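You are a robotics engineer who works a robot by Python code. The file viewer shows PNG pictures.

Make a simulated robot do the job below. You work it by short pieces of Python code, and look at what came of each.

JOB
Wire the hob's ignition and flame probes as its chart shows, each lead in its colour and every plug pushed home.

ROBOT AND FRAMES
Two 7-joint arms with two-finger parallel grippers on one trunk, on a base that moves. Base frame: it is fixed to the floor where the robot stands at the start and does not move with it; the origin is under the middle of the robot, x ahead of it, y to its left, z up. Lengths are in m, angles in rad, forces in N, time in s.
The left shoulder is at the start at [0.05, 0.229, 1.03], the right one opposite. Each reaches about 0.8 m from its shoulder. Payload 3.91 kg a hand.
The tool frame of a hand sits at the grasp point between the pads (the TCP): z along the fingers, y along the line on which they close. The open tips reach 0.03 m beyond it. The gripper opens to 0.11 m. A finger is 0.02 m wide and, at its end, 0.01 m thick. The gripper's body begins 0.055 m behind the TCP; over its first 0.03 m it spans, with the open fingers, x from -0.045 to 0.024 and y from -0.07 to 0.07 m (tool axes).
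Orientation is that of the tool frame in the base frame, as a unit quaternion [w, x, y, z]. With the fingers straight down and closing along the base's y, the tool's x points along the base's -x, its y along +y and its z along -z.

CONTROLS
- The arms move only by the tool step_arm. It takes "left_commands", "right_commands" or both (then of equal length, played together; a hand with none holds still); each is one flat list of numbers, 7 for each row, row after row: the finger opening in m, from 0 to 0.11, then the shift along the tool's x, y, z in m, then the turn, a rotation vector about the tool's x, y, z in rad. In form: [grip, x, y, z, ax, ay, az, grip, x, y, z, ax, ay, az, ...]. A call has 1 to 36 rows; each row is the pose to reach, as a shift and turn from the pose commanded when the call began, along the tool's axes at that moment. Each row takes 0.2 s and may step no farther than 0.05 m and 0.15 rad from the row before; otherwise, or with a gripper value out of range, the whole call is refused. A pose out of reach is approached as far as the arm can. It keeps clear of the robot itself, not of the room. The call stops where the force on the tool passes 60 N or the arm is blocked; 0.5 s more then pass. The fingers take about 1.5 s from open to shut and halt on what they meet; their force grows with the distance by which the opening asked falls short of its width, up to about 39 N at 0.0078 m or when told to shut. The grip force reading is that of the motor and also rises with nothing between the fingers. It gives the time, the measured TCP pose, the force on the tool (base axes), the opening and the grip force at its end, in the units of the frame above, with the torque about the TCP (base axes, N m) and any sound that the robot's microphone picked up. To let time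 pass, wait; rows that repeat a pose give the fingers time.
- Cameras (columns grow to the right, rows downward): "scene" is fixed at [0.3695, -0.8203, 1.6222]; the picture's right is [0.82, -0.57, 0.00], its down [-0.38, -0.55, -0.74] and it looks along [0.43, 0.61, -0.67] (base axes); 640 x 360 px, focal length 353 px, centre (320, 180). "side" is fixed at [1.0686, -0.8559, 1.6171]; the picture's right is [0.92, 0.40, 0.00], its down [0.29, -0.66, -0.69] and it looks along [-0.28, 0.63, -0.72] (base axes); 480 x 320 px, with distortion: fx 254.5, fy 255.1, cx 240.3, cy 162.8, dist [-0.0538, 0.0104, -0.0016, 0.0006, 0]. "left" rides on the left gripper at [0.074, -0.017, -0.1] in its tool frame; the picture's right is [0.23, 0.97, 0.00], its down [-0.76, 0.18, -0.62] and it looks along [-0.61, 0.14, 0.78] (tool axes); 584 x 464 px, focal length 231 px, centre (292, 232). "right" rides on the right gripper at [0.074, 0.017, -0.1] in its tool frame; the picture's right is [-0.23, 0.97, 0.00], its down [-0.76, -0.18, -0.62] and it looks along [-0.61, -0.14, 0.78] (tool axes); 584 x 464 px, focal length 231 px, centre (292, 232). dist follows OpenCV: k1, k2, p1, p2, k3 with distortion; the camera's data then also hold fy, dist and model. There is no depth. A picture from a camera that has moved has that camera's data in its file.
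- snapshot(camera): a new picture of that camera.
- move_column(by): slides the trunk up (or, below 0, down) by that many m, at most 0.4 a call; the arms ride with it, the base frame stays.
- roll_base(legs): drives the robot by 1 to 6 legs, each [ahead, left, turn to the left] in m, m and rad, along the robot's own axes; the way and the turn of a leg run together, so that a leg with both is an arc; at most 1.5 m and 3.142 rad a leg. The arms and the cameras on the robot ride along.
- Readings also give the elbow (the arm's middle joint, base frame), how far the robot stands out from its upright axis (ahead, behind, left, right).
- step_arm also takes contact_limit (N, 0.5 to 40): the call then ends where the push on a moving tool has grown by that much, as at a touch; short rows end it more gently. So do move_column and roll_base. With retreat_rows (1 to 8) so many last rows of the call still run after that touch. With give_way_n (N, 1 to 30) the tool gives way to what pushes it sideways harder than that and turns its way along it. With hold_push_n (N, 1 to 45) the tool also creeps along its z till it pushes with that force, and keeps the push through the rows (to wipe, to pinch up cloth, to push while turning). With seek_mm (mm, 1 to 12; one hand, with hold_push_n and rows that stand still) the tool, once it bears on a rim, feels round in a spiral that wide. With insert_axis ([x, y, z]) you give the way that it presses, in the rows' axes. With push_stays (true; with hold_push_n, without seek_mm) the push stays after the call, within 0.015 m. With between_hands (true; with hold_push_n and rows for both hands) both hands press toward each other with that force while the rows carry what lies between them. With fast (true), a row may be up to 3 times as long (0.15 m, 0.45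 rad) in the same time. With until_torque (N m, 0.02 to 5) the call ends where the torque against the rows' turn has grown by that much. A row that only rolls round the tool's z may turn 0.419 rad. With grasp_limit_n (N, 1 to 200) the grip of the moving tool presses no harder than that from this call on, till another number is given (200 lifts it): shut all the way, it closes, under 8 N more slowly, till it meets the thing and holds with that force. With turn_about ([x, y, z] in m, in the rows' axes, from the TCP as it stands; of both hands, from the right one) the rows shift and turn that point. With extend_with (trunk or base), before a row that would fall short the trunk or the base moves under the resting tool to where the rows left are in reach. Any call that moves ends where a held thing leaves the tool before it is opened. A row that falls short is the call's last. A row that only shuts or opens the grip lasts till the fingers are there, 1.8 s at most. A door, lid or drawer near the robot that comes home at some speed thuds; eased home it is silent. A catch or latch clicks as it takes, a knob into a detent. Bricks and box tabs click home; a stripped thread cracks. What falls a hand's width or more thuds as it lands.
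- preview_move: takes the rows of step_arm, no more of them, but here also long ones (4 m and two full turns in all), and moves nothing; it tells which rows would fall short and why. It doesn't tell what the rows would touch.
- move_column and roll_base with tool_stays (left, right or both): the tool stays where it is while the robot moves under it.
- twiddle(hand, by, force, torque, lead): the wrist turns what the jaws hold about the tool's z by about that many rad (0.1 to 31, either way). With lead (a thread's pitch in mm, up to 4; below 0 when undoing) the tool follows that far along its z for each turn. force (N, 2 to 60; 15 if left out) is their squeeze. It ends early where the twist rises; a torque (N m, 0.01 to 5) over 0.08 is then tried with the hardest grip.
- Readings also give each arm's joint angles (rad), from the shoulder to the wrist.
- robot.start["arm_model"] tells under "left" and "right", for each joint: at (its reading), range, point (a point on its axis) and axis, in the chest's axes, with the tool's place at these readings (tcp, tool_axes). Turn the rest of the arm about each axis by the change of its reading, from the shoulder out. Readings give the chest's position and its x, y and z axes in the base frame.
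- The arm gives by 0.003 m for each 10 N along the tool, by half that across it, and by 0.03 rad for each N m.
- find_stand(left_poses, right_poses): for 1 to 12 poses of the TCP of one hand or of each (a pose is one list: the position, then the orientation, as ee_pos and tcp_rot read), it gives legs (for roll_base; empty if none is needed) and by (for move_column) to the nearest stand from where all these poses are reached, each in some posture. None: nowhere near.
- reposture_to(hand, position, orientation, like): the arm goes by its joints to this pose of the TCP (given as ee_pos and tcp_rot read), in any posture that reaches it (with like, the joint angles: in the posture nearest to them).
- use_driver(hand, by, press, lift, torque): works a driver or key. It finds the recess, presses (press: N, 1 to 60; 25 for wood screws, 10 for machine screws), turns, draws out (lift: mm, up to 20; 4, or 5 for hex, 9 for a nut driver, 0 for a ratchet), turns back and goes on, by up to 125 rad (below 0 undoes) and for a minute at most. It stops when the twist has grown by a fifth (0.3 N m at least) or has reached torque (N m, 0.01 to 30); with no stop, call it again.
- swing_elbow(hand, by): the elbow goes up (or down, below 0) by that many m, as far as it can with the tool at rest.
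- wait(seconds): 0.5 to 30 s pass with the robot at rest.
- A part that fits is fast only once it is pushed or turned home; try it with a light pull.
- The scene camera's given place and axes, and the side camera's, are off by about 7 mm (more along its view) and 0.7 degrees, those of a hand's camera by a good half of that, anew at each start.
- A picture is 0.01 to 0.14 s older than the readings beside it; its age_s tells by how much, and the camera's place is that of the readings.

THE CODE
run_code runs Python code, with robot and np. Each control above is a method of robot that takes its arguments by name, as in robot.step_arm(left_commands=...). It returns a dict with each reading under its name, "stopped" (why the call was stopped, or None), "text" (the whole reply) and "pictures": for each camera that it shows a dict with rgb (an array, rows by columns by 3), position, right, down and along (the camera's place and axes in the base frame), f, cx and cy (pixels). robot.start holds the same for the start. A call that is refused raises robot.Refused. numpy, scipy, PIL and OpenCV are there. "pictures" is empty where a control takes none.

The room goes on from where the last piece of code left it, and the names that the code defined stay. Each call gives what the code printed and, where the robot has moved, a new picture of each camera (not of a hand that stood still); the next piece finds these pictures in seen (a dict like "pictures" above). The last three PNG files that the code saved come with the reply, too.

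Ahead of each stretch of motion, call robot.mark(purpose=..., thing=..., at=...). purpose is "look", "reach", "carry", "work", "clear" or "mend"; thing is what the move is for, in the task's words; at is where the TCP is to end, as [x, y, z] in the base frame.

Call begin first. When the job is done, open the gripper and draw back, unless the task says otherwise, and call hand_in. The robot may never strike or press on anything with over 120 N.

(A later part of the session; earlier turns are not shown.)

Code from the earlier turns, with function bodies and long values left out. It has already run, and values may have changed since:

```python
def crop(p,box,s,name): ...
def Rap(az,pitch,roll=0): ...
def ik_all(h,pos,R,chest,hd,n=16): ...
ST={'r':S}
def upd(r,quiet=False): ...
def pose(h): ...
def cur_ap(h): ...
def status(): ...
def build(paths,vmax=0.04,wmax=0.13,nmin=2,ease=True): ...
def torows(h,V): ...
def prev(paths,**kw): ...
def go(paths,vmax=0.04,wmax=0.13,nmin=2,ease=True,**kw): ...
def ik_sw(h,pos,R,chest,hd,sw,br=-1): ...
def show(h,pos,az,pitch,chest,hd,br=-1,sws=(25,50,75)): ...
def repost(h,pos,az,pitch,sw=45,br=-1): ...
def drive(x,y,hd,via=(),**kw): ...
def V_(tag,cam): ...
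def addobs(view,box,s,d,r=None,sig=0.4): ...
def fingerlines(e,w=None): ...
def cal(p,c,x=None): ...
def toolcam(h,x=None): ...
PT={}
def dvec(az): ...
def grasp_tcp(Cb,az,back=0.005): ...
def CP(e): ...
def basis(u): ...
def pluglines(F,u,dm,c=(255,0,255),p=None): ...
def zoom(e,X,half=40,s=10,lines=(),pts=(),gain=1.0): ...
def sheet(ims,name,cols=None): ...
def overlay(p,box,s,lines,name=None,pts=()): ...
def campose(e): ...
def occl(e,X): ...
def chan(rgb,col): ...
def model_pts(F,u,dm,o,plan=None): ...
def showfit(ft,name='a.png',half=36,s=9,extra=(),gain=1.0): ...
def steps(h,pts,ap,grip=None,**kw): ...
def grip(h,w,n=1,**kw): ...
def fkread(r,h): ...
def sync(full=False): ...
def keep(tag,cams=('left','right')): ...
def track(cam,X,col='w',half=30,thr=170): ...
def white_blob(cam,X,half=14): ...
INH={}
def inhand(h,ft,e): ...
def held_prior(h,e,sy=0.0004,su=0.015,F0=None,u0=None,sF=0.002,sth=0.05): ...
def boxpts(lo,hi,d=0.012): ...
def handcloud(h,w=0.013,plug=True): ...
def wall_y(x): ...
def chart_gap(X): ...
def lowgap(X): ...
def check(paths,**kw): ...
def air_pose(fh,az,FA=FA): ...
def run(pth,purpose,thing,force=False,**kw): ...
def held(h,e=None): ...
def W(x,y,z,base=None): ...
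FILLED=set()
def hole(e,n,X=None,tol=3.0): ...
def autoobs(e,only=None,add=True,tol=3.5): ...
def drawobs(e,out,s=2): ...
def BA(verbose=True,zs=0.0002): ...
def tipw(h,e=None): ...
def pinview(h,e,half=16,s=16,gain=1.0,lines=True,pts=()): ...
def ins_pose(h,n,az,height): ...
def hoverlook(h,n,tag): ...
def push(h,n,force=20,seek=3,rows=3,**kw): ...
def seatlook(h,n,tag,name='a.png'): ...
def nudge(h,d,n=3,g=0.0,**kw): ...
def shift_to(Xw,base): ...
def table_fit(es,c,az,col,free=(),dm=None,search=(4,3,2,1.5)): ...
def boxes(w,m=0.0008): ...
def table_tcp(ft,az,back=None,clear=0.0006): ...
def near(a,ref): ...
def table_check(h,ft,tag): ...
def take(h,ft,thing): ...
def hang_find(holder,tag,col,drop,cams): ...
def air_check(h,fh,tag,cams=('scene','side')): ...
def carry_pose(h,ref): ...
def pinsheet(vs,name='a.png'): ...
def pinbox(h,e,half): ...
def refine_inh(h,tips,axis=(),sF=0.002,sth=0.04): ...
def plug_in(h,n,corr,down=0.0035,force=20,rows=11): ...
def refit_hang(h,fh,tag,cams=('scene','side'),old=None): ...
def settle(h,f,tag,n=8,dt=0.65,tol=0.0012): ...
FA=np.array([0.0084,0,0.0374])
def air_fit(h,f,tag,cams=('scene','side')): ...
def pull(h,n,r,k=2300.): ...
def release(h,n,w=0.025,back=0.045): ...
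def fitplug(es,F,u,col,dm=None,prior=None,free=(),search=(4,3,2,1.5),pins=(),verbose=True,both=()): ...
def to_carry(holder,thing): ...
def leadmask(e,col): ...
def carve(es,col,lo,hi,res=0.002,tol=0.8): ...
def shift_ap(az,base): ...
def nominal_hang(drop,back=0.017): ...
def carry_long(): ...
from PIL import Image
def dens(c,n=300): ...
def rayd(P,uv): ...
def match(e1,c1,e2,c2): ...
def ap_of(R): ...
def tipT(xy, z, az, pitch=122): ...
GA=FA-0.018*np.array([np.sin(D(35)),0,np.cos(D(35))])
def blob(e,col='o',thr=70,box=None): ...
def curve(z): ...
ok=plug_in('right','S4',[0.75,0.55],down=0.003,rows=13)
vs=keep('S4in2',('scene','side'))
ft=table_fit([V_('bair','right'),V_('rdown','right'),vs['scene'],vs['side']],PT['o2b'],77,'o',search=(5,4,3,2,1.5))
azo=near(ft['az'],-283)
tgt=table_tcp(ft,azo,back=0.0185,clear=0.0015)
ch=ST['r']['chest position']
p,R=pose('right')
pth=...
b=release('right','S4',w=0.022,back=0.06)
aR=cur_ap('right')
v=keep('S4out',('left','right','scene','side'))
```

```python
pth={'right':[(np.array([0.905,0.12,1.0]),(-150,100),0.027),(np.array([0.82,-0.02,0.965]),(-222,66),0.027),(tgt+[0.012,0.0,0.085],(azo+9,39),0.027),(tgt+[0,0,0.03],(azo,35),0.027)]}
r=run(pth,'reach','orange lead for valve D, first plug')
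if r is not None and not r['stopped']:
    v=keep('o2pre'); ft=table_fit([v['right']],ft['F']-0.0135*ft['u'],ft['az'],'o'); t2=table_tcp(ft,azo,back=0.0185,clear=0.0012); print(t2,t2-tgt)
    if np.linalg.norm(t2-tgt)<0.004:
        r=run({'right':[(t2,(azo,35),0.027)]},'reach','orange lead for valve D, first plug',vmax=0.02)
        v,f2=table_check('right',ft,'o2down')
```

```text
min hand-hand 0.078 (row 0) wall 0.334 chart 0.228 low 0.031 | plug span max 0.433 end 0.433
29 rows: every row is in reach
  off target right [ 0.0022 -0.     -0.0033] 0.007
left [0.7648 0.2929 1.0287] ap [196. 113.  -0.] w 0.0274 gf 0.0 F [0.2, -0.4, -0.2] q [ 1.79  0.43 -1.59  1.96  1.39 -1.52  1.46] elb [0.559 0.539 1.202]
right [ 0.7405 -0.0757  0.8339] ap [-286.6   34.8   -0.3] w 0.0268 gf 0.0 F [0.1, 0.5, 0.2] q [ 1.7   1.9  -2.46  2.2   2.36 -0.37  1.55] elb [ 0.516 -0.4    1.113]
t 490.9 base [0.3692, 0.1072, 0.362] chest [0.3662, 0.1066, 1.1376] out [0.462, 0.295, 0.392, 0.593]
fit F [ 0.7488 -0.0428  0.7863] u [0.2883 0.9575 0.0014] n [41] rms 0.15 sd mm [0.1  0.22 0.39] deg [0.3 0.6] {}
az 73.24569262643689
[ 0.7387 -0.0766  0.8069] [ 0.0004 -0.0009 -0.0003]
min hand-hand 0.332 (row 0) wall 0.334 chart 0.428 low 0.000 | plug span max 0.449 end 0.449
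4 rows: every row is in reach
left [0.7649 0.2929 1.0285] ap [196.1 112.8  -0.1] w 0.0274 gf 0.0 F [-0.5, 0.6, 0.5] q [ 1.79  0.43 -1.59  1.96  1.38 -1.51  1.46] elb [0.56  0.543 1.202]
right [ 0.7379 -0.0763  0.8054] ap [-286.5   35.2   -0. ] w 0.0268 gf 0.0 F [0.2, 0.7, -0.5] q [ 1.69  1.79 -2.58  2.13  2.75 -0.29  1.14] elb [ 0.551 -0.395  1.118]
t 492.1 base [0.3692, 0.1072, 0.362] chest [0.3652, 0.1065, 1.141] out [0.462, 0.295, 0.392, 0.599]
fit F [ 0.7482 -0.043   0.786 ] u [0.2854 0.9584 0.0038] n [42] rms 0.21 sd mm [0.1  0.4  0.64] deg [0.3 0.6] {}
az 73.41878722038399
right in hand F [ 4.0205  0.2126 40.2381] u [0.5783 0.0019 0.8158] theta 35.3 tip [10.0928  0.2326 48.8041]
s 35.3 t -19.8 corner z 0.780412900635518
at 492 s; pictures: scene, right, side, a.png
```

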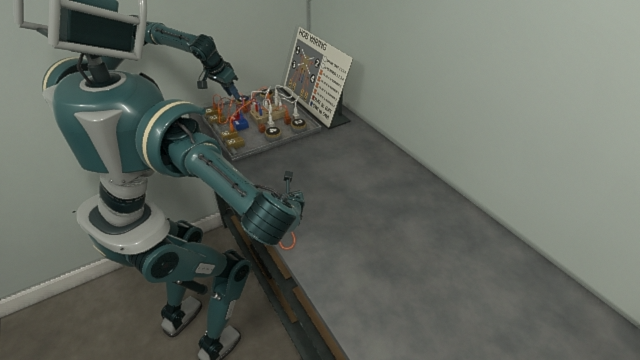

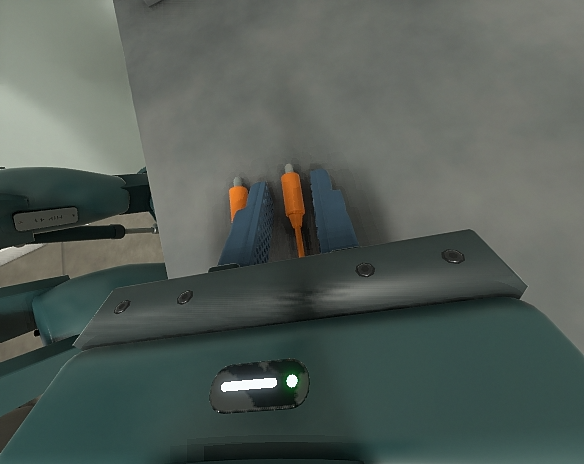

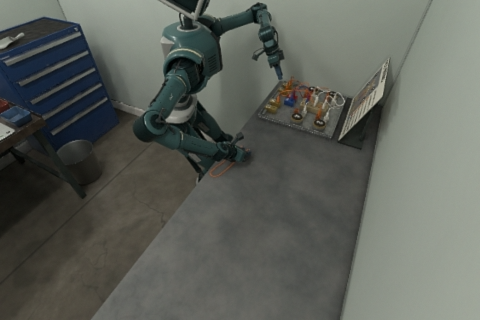

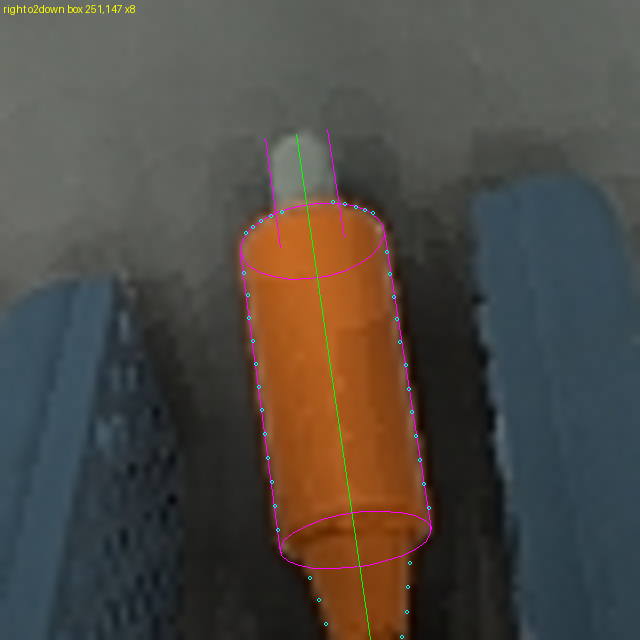

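```python
take('right',f2,'orange lead for valve D, first plug')
p0=pose('right')[0]; l0=pose('left')[0]; H=np.array([0.875,0.04,1.335]); LW=np.array([0.765,0.12,0.965])
pth={'right':[(p0+[0.002,0.003,0.06],(azo,35),0),(np.array([0.765,-0.045,1.08]),(-276,33),0),(np.array([0.795,-0.015,1.24]),(-268,29),0),(H,(-260,26),0)],
     'left':[(l0+[0,-0.008,0],(195,113),0.028),(l0+0.35*(LW-l0)+[0,0,0.012],(184,117),0.03),(l0+0.7*(LW-l0)+[0,0,0.006],(172,121),0.032),(LW,(163,124),0.033)]}
o=check(pth,vmax=0.024); r=prev(pth,vmax=0.024)
if o[:,0].min()>0.05 and 'every row' in r['text']:
    r=run(pth,'carry','orange lead, lifted so that its other plug hangs',vmax=0.024)
    upd(robot.wait(seconds=4)); sync()
    v,fh=hang_find('right','o2hang','o',0.43,('left','side'))
```

```text
grip 0.0107 38.6 [-0.9, 0.7, -0.2] INH (array([0.004 , 0.    , 0.0402]), array([0.5783, 0.    , 0.8158]))
min hand-hand 0.141 (row 16) wall 0.335 chart 0.408 low 0.007 | plug span max 0.445 end 0.368
27 rows: every row is in reach
min hand-hand 0.141 (row 16) wall 0.335 chart 0.408 low 0.007 | plug span max 0.445 end 0.368
27 rows: every row is in reach
  off target right [ 0.0029 -0.0012  0.0013] 0.008
left [0.766  0.1193 0.9644] ap [163.1 123.7   0. ] w 0.0318 gf 0.1 F [0.2, 0.2, -0.6] q [ 1.65  0.06 -1.69  1.92  1.03 -1.25  1.33] elb [0.622 0.447 1.164]
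right [0.8779 0.0388 1.3363] ap [-260.1   25.7    0.4] w 0.0104 gf 38.3 F [-0.8, -0.3, 0.7] q [ 1.75  0.94 -0.84  1.35  2.32 -1.59  2.59] elb [ 0.755 -0.25   1.19 ]
t 498.7 base [0.3692, 0.1072, 0.362] chest [0.3662, 0.1067, 1.1404] out [0.503, 0.295, 0.295, 0.539]
coarse [0.8738 0.0056 0.922 ] rel [-0.012  0.015  0.016] 119.33685302734375
fit F [0.8754 0.0032 0.9065] u [ 0.0032 -0.0109 -0.9999] n [41, 42] rms 0.35 sd mm [0.65 0.44 0.21] deg [1.7 2.5] {}
at 503 s; pictures: scene, right, left, side, a.png
```

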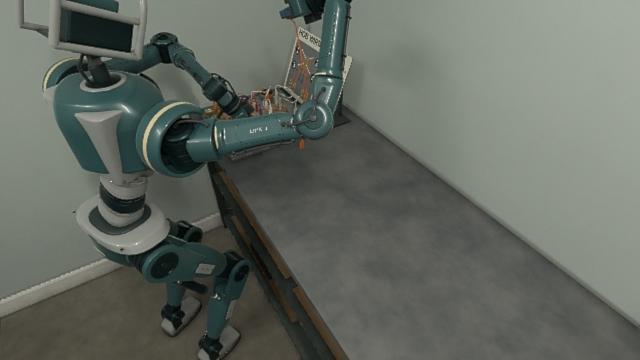

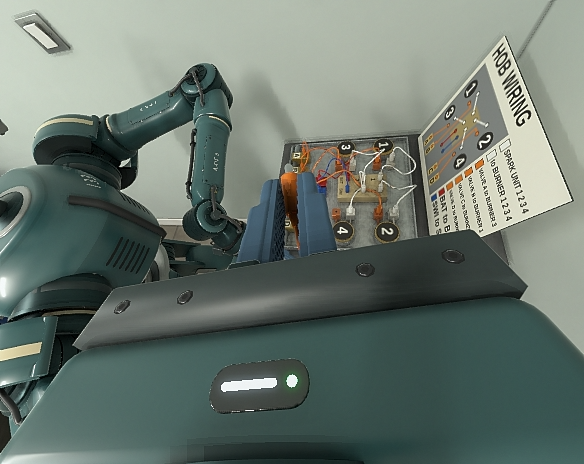

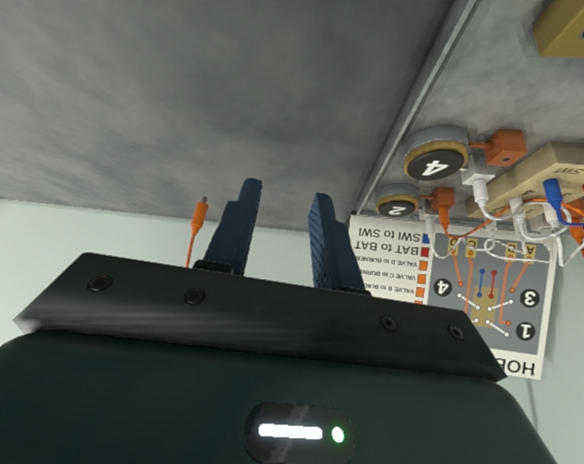

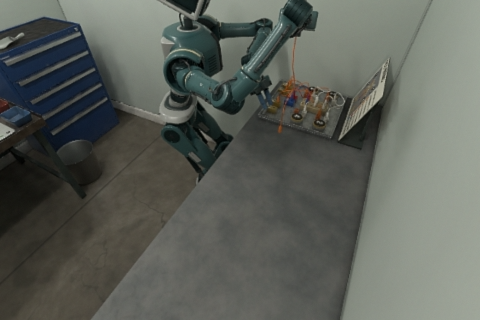

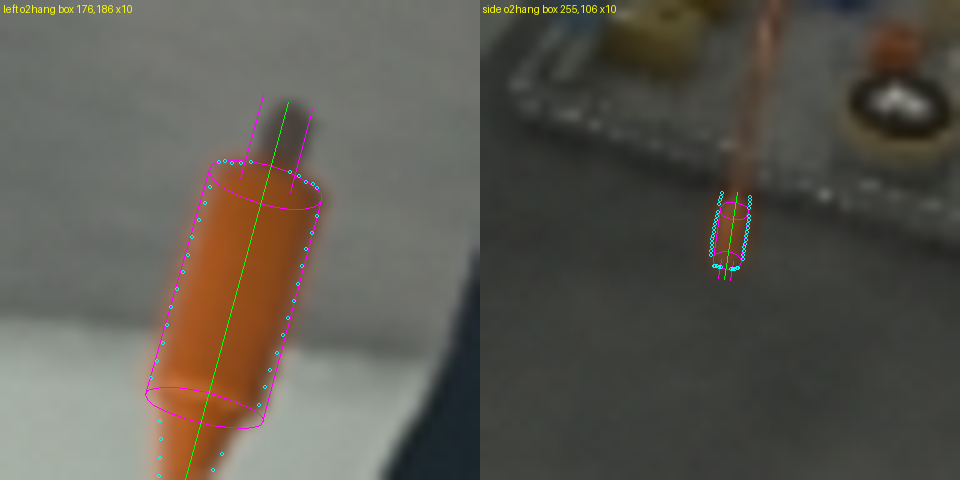

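```python
v,fh=settle('left',fh,'o2hang2',n=10,tol=0.001); eh=v['left']; esc=v['scene']; esd=v['side']
azl=162; tg0,pt0=air_pose(fh,azl,FA); pt=float(np.clip(pt0,123,127))
tg=fh['F']-0.018*fh['u']-Rap(azl,pt)@GA; print(pt0,pt,tg)
pth={'left':[(tg+0.05*dvec(azl)+[0,0,0.004],(azl,pt),0.033),(tg,(azl,pt),0.033)]}
r=run(pth,'reach','orange lead, hanging plug',vmax=0.03)
v,g=air_fit('left',fh,'o2air')
```

```text
503.5 [0.8743 0.0037 0.9068] [-0.0355  0.0045 -0.9994] step 1.3
504.2 [0.8741 0.0038 0.9067] [-0.0453  0.0095 -0.9989] step 0.2
122.36105854309096 123.0 [0.8617 0.0079 0.9426]
min hand-hand 0.172 (row 7) wall 0.486 chart 0.477 low 0.131 | plug span max 0.375 end 0.375
8 rows: every row is in reach
left [0.8607 0.0078 0.9424] ap [162.  123.3  -0.1] w 0.0318 gf 0.0 F [0.4, -0.4, -0.1] q [ 1.54 -0.38 -1.69  1.21  1.09 -1.13  1.05] elb [0.642 0.314 1.134]
right [0.8777 0.0392 1.336 ] ap [-260.    25.8    0.3] w 0.0104 gf 38.9 F [0.0, 0.6, -0.7] q [ 1.74  0.95 -0.84  1.37  2.32 -1.58  2.59] elb [ 0.754 -0.248  1.188]
t 506.2 base [0.3692, 0.1073, 0.362] chest [0.3658, 0.1067, 1.1452] out [0.503, 0.295, 0.295, 0.541]
fit F [0.8741 0.0038 0.9068] u [-0.0393  0.0379 -0.9985] n [42] rms 0.25 sd mm [0.1  0.09 0.11] deg [0.2 0.2] {'r': np.float64(0.00571), 'c0': np.float64(0.0042), 'c1': np.float64(0.00163)}
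left in hand F [ 7.9853  0.321  37.9784] u [0.5896 0.0226 0.8074] theta 36.1 tip [14.1761  0.5588 46.4558]
moved [0.  0.1 0.1]
at 506 s; pictures: scene, left, side, a.png
```

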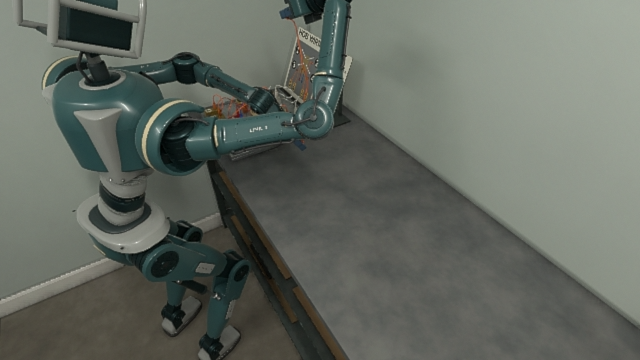

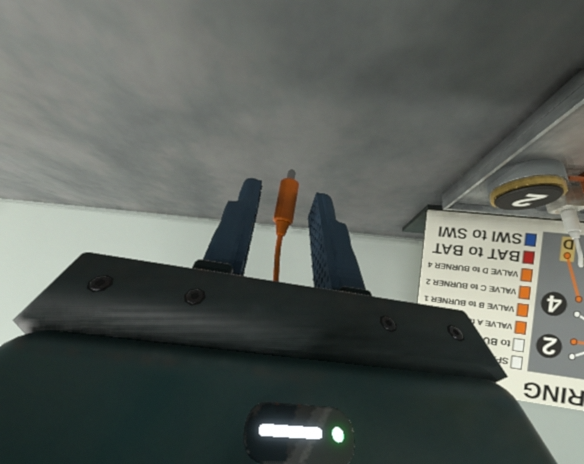

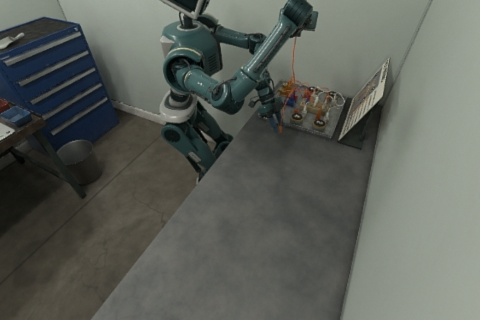

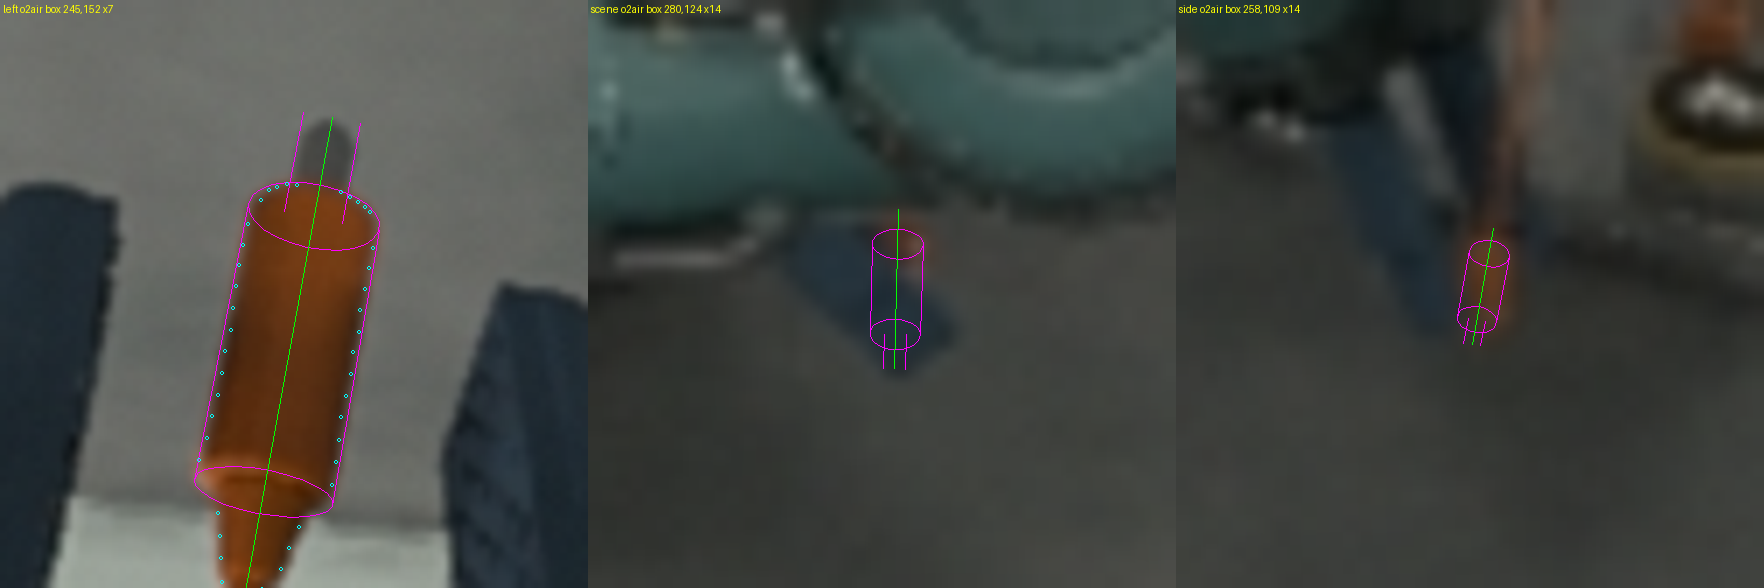

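```python
gg=dict(g); gg['F']=g['F']+[0.0008,-0.0002,-0.0004]
take('left',gg,'orange lead, hanging plug')
pl,pr=pose('left')[0],pose('right')[0]; al,ar=cur_ap('left'),cur_ap('right')
ptL=90+np.degrees(np.arctan2(INH['left'][1][0],INH['left'][1][2]))
CL=np.array([0.778,0.262,0.995]); CR=np.array([0.90,0.09,1.025]); azL=190; azR=-115
pth={'left':[(pl+0.33*(CL-pl)+[0,0,0.012],(al[0]+0.35*(azL-al[0]),125),0),(pl+0.75*(CL-pl)+[0,0,0.012],(al[0]+0.78*(azL-al[0]),ptL),0),(CL,(azL,ptL),0)],
     'right':[(pr+0.35*(CR-pr)+[0.02,-0.04,0.0],(ar[0]+0.31*(azR-ar[0]),58),0),(pr+0.75*(CR-pr)+[0.015,-0.03,0],(ar[0]+0.72*(azR-ar[0]),103),0),(CR,(azR,125),0)]}
o=check(pth); print(np.round(o[:,[0,4]].T,3)); r=prev(pth)
if o[:,0].min()>0.05 and o[:,4].max()<0.378 and 'every row' in r['text']:
    r=run(pth,'carry','orange lead to valve D and probe 4')
    v=keep('o2board',('left','right','scene','side'))
    sheet([pinview('left',v['left'],20,12),pinview('left',v['right'],15,16),pinview('right',v['right'],20,12),pinview('right',v['left'],15,16)],'a.png',2)
```

```text
grip 0.0106 39.2 [0.4, 0.6, 0.2] INH (array([0.0075, 0.    , 0.0388]), array([0.5898, 0.    , 0.8076]))
min hand-hand 0.109 (row 15) wall 0.367 chart 0.369 low 0.115 | plug span max 0.367 end 0.195
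[[0.168 0.158 0.144 0.136 0.127 0.118 0.115 0.115 0.117 0.117 0.117 0.119 0.122 0.125 0.114 0.109 0.11  0.119 0.118 0.115 0.115 0.117 0.119 0.119
  0.12  0.122]
 [0.367 0.353 0.333 0.315 0.299 0.284 0.272 0.261 0.251 0.243 0.235 0.229 0.224 0.219 0.215 0.212 0.21  0.208 0.207 0.205 0.203 0.201 0.199 0.197
  0.195 0.195]]
26 rows: every row is in reach
min hand-hand 0.109 (row 15) wall 0.367 chart 0.369 low 0.115 | plug span max 0.367 end 0.195
26 rows: every row is in reach
left [0.779  0.2618 0.9966] ap [189.9 126.1   0.1] w 0.0108 gf 38.7 F [0.3, 1.0, -0.3] q [ 1.67  0.36 -1.66  2.06  1.   -1.46  1.57] elb [0.578 0.525 1.174]
right [0.9013 0.0899 1.0244] ap [-114.8  125.3    0.4] w 0.0105 gf 39.1 F [0.3, 0.1, 0.0] q [ 1.92  1.08 -1.88  1.97  1.65 -0.9   0.1 ] elb [ 0.731 -0.282  1.196]
t 512.7 base [0.3692, 0.1072, 0.362] chest [0.3658, 0.1069, 1.1468] out [0.525, 0.295, 0.373, 0.561]
at 513 s; pictures: scene, right, left, side, a.png
```

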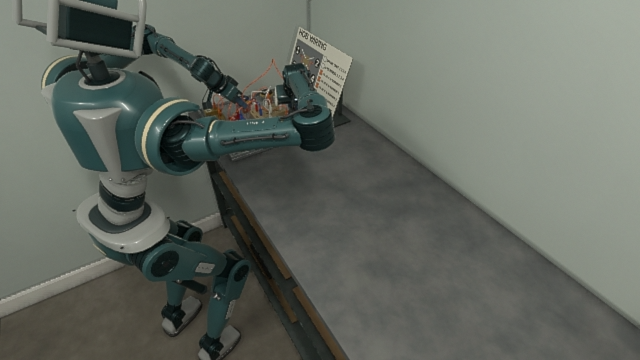

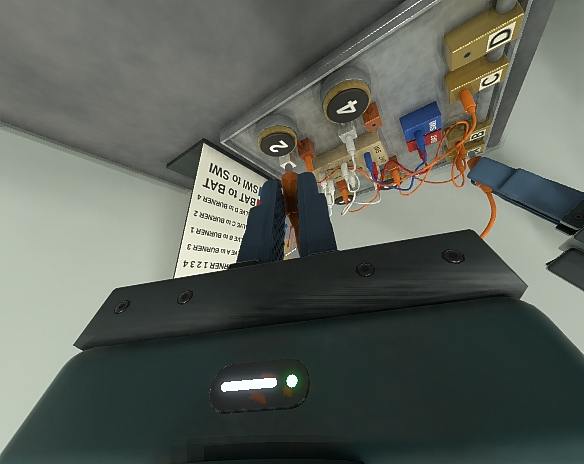

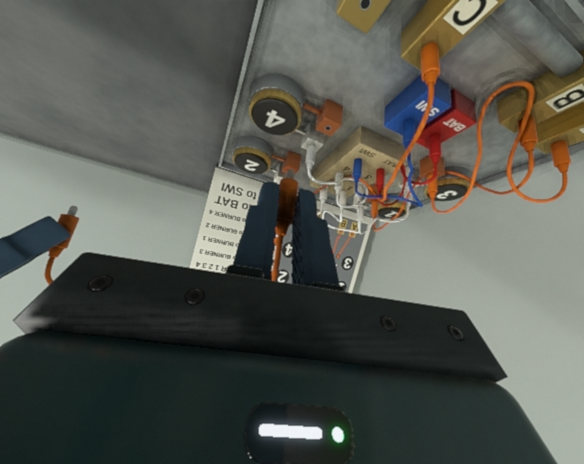

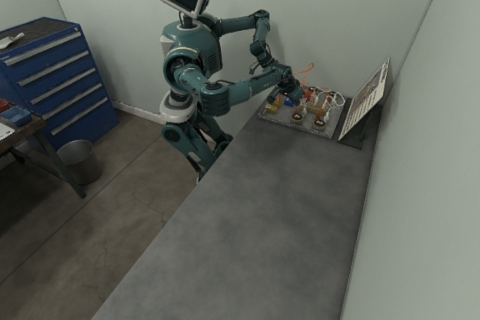

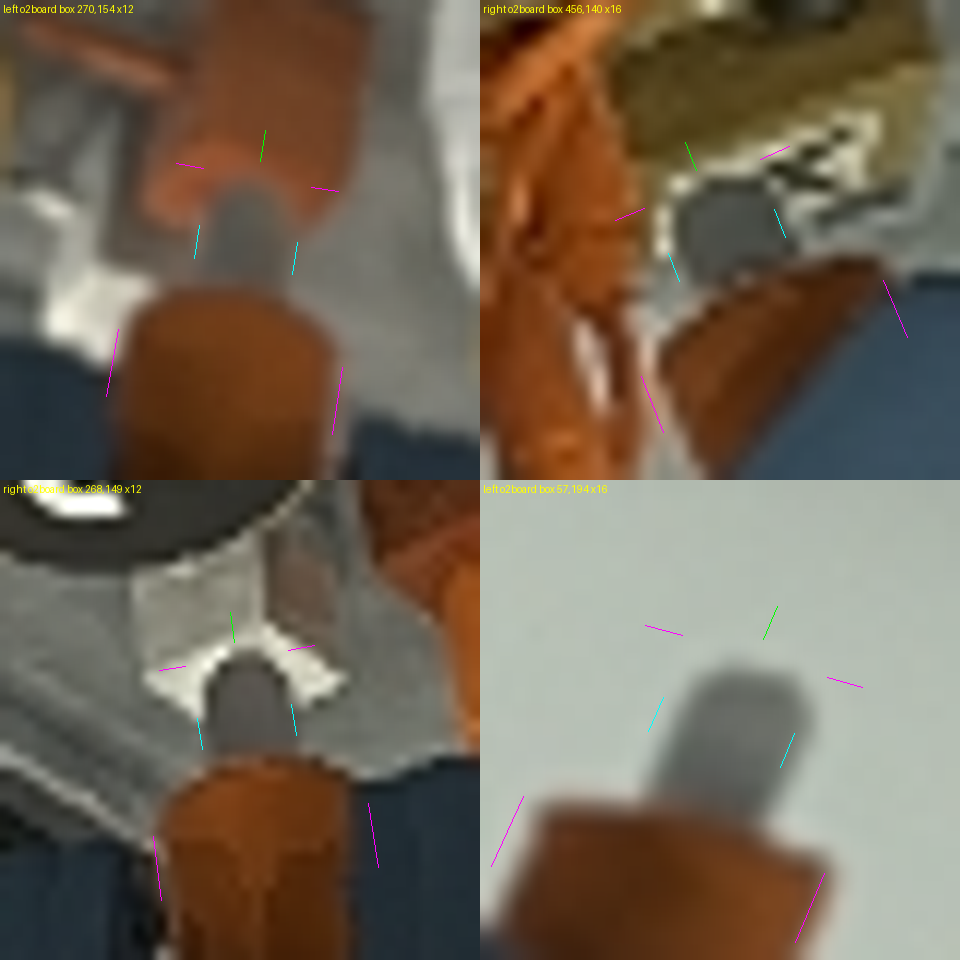

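```python
refine_inh('left',[(v['left'],(291.0,169.0)),(v['right'],(470.5,151.3))]); refine_inh('right',[(v['right'],(288.0,163.2)),(v['left'],(75.0,205.8))])
pL,aL=ins_pose('left','D',190,0.006); print(pL,aL)
r0=pose('right')[0]; RW=np.array([0.888,0.112,0.96])
pth={'left':[(pL+[0.004,-0.003,0.04],aL,0),(pL,aL,0)],'right':[(r0+0.7*(RW-r0),(-113,125),0),(RW,(-112,125),0)]}
r=run(pth,'carry','orange plug to valve D',vmax=0.025)
v=hoverlook('left','D','Dhover')
```

```text
left shift mm [ 0.06 -0.23 -0.54] deg 0.1 tip [13.8 -0.2 46.7] res [ 0.5 -0.1 -0.1  0.5]
right shift mm [0.03 0.12 0.5 ] deg -0.1 tip [10.1  0.1 49.3] res [-0.2  0.9 -0.3 -2. ]
[0.7444 0.2869 0.8761] (190, np.float64(126.22760455765193))
min hand-hand 0.125 (row 0) wall 0.344 chart 0.392 low 0.002 | plug span max 0.223 end 0.223
8 rows: every row is in reach
left [0.7462 0.286  0.8757] ap [189.9 126.1   0.1] w 0.0108 gf 38.4 F [-0.7, -0.3, 0.2] q [ 1.46  0.44 -1.89  2.12  0.64 -1.35  1.7 ] elb [0.559 0.547 1.11 ]
right [0.8878 0.1123 0.9595] ap [-111.9  125.1   -0. ] w 0.0105 gf 39.2 F [-0.1, 0.1, -0.2] q [ 1.79  1.02 -1.94  1.98  1.52 -0.75  0.15] elb [ 0.747 -0.266  1.174]
t 514.6 base [0.3692, 0.1072, 0.362] chest [0.3658, 0.107, 1.1469] out [0.524, 0.295, 0.408, 0.552]
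left Dhover {'D': ([0.7, -0.6], 65)}
   left tip minus hole (mm) [-0.23  0.54  5.62]
right Dhover {'T4': ([-0.3, 0.1], 67), 'D': ([-0.4, 0.2], 68)}
   right tip minus hole (mm) [ 0.87 -0.26  5.62]
  model: tip minus hole [ 0.47 -0.06  5.62] axis [-0.0018 -0.0023 -1.    ]
at 515 s; pictures: scene, right, left, side, a.png
```

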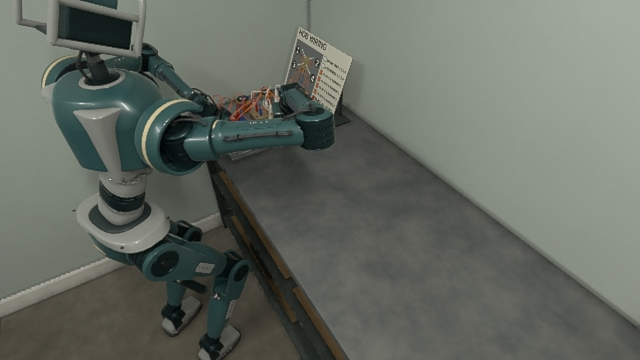

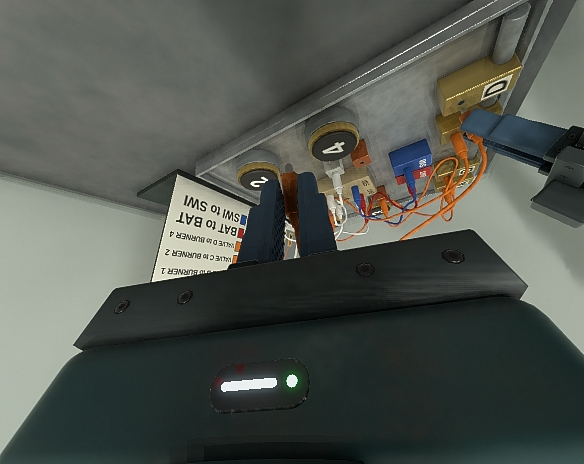

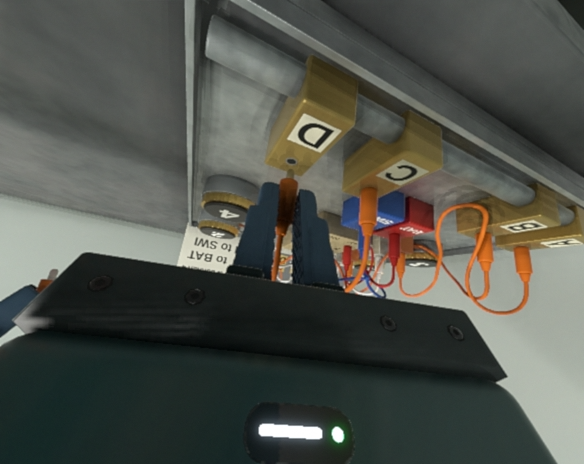

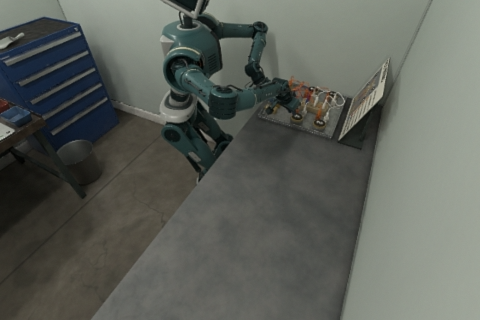

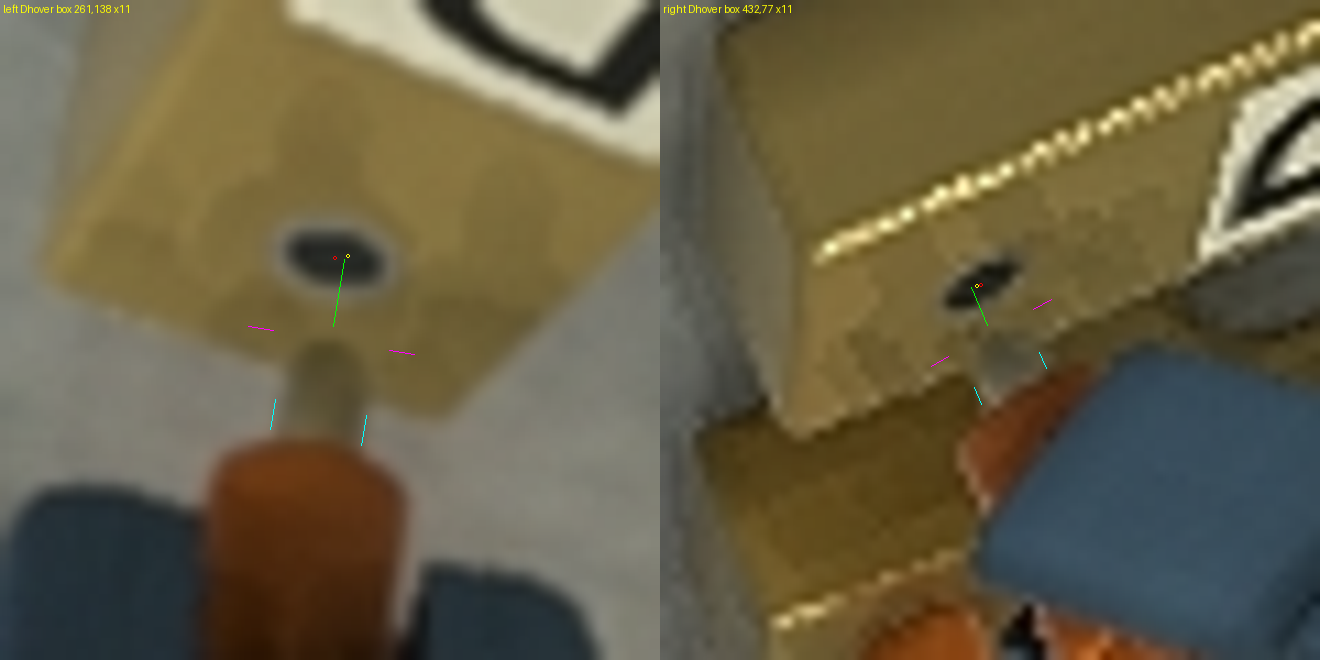

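```python
ok=plug_in('left','D',[-0.2,-0.55],down=0.003); print(ok)
if ok: FILLED.add('D')
v=seatlook('left','D','Din')
vs=keep('Din2',('scene','side'))
crop(vs['scene']['p'],(190,50,350,170),7,'b.png'); crop(vs['side']['p'],(250,55,370,150),9,'c.png')
```

```text
time: 517.8
left_ee_pos: [0.7428, 0.2857, 0.8602]
left_contact_force: [-4.8, 1.3, 18.5]
left_mean force: [-2.67, 1.41, 13.32]
left_ft_torque: [0.13, -0.06, 0.05]
left_gripper_width: 0.0108
left_grip_force: 38.8
left joints allow a turn about the tool's z of: [5.411, -2.443]
heard: snap
stops so far: 1
face minus socket (mm) [-0.86 -0.59  0.94]
nudge [0, 0, 0.009347826086956522] F [-1.7, -0.6, 0.2] mean None pos [0.7438, 0.2857, 0.8595] []
nudge [0, 0, 0.001391304347826087] F [-1.2, -2.2, -3.0] mean [-0.58, -2.59, -3.05] pos [0.7439, 0.2858, 0.8596] []
pull -3.0 rise -0.0006 HOLDS
True
at 519 s; pictures: scene, left, side, a.png, b.png, c.png
```

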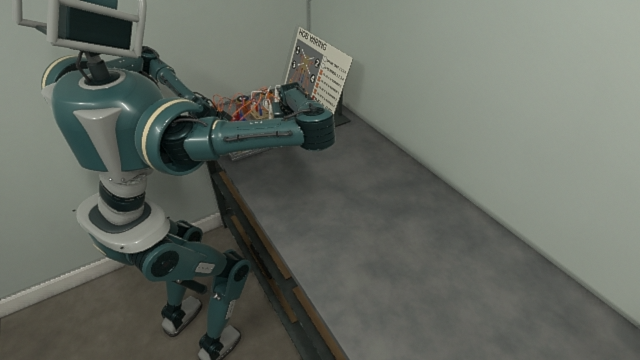

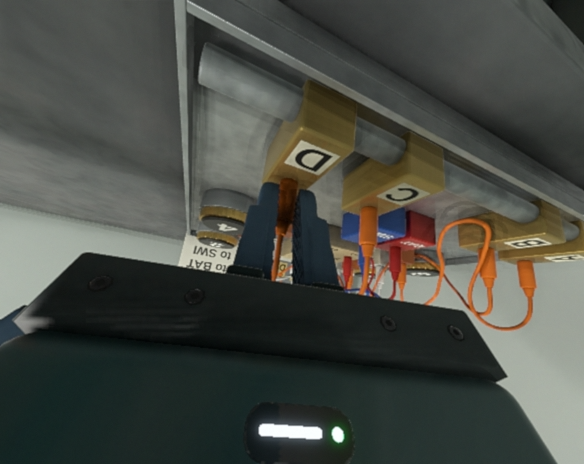

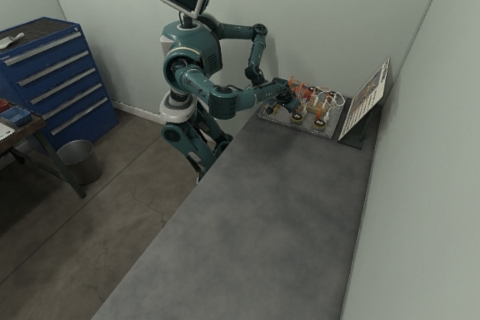

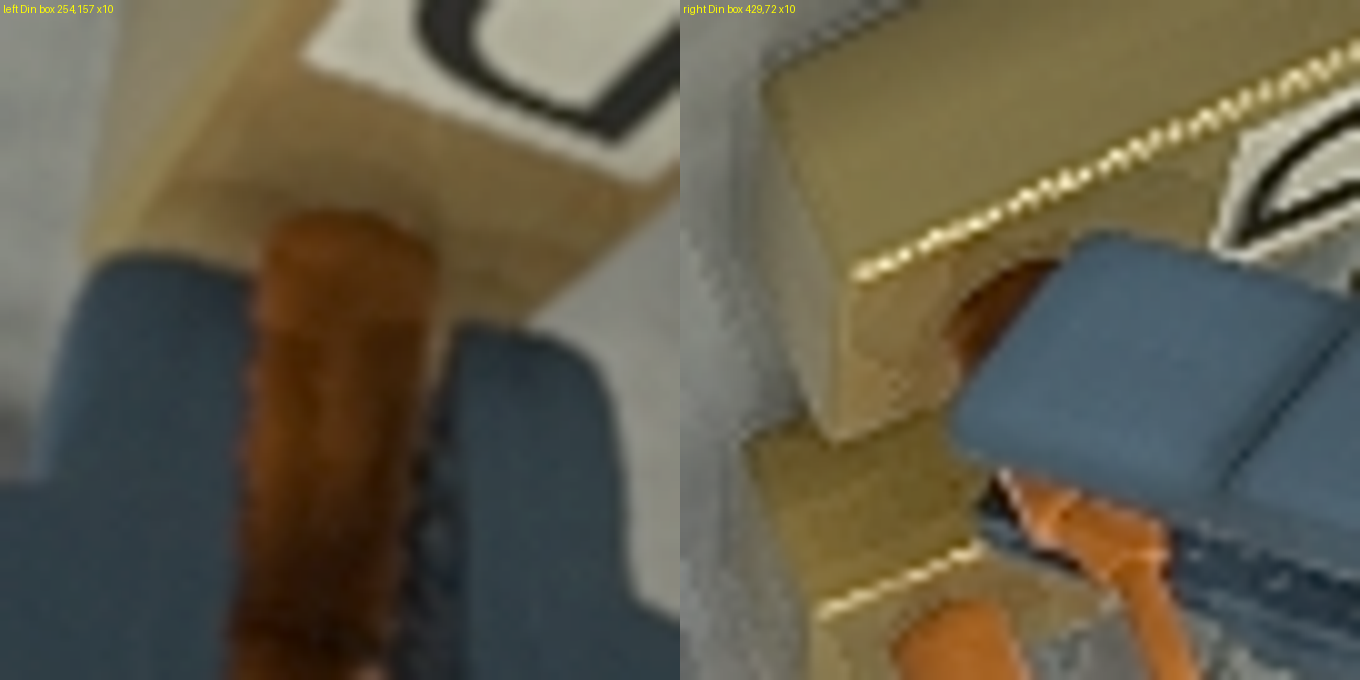

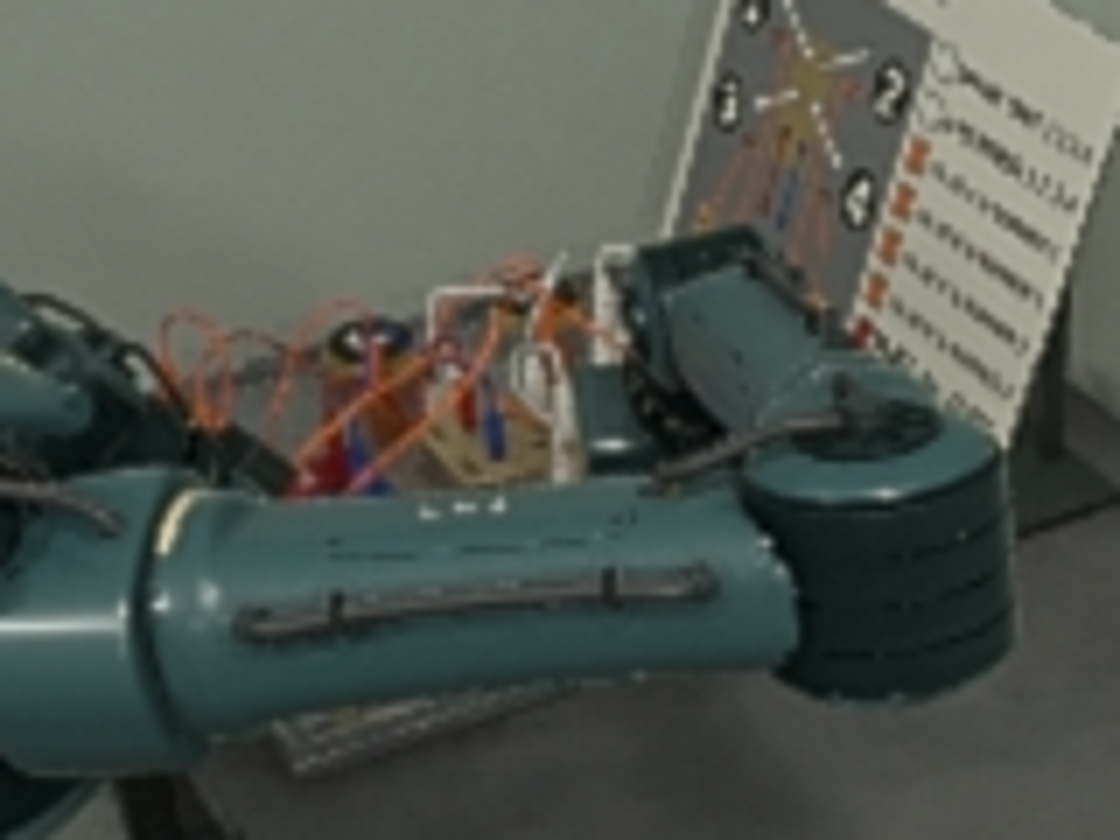

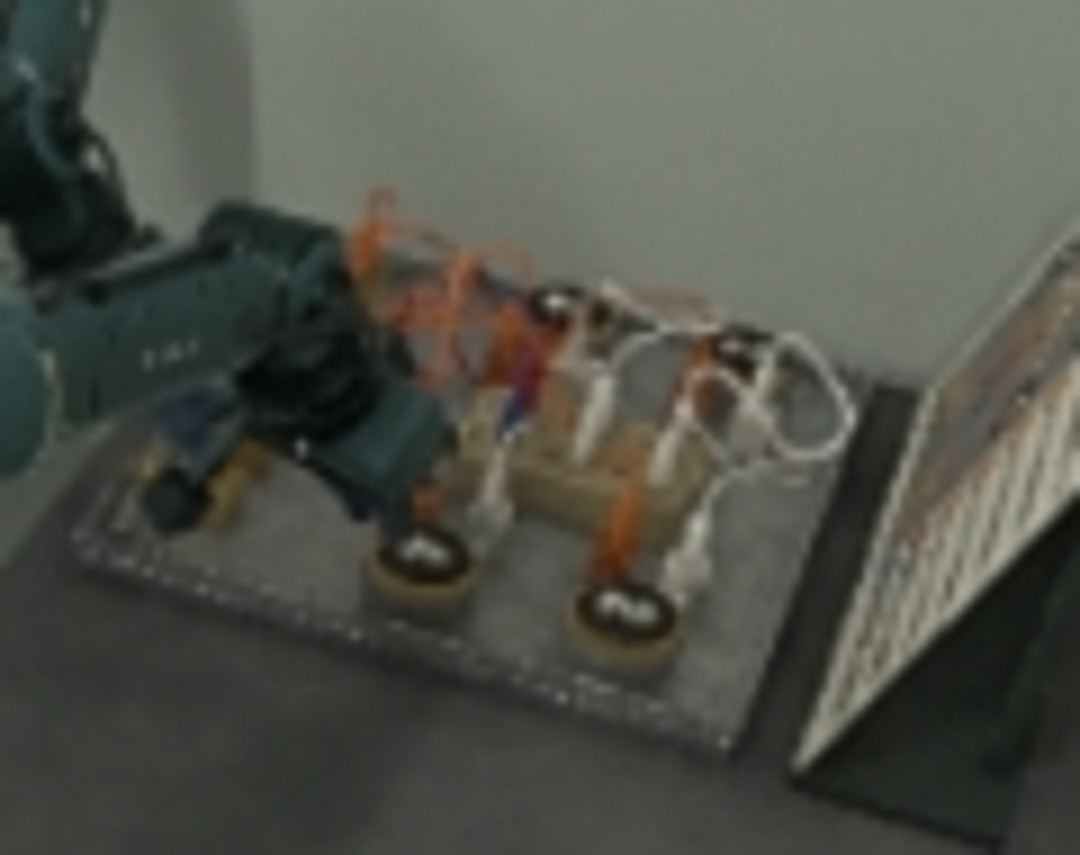

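```python
b=release('left','D')
aL=cur_ap('left'); r0=pose('right')[0]
pR,aR=ins_pose('right','T4',-104,0.006); print(pR,aR)
LW=np.array([0.705,0.31,1.055])
pth={'right':[(r0+[0.0,0.004,0.0],None,0),(np.array([0.886,0.17,0.955]),(-108,125),0),(np.array([0.881,0.27,0.94]),aR,0),(pR+[0.0,-0.003,0.025],aR,0),(pR,aR,0)],
     'left':[(b,aL[:2],0.025),(np.array([0.705,0.295,0.98]),(190,117),0.027),(LW,(190,110),0.027),(None,None,None),(None,None,None)]}
o=check(pth,vmax=0.028); show('left',np.array([0.705,0.295,0.98]),190,117,ST['r']['chest position'],20.7,sws=(75,90)); show('left',LW,190,110,ST['r']['chest position'],20.7,sws=(75,90))
if o[:,0].min()>0.04:
    r=run(pth,'carry','orange plug to flame probe 4',vmax=0.028)
    v=hoverlook('right','T4','T4hover')
```

```text
opened 0.0249 [-0.2, 0.4, 0.1]
[0.8759 0.3069 0.8764] (-104, np.float64(125.267782507318))
min hand-hand 0.086 (row 10) wall 0.319 chart 0.264 low 0.002 | plug span max 0.234 end 0.234
left [0.705 0.295 0.98 ] 190 117 L=0.295 sw 75 err 0.000 [ 1.31  0.51 -1.31  2.27  0.99 -1.77  1.42] [0.54 0.56 1.08]
left [0.705 0.295 0.98 ] 190 117 L=0.295 sw 90 err 0.000 [ 1.57  0.54 -1.57  2.27  1.11 -1.56  1.54] [0.54 0.57 1.15]
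left [0.705 0.31  1.055] 190 110 L=0.324 sw 75 err 0.000 [ 1.47  0.51 -1.16  2.16  1.34 -1.86  1.35] [0.54 0.56 1.13]
left [0.705 0.31  1.055] 190 110 L=0.324 sw 90 err 0.000 [ 1.73  0.57 -1.42  2.16  1.47 -1.63  1.39] [0.53 0.57 1.19]
min hand-hand 0.086 (row 10) wall 0.319 chart 0.264 low 0.002 | plug span max 0.234 end 0.234
14 rows: every row is in reach
left [0.7044 0.3109 1.055 ] ap [190.  109.9   0.1] w 0.0262 gf 0.0 F [-0.4, 0.4, 0.8] q [ 1.79  0.58 -1.48  2.16  1.5  -1.58  1.4 ] elb [0.525 0.577 1.207]
right [0.877  0.3068 0.8746] ap [-104.3  125.1   -0. ] w 0.0105 gf 38.9 F [-0.1, 0.2, -0.2] q [ 1.58  0.37 -1.95  1.5   1.45 -0.59  0.26] elb [ 0.802 -0.076  1.144]
t 523.0 base [0.3692, 0.1072, 0.362] chest [0.3648, 0.107, 1.1454] out [0.588, 0.295, 0.441, 0.395]
right T4hover {'T4': ([0.2, -0.6], 63)}
   right tip minus hole (mm) [1.26 0.2  4.65]
left T4hover {}
  model: tip minus hole [ 1.46 -0.4   4.65] axis [-0.002  -0.0026 -1.    ]
at 523 s; pictures: scene, right, left, side, a.png
```

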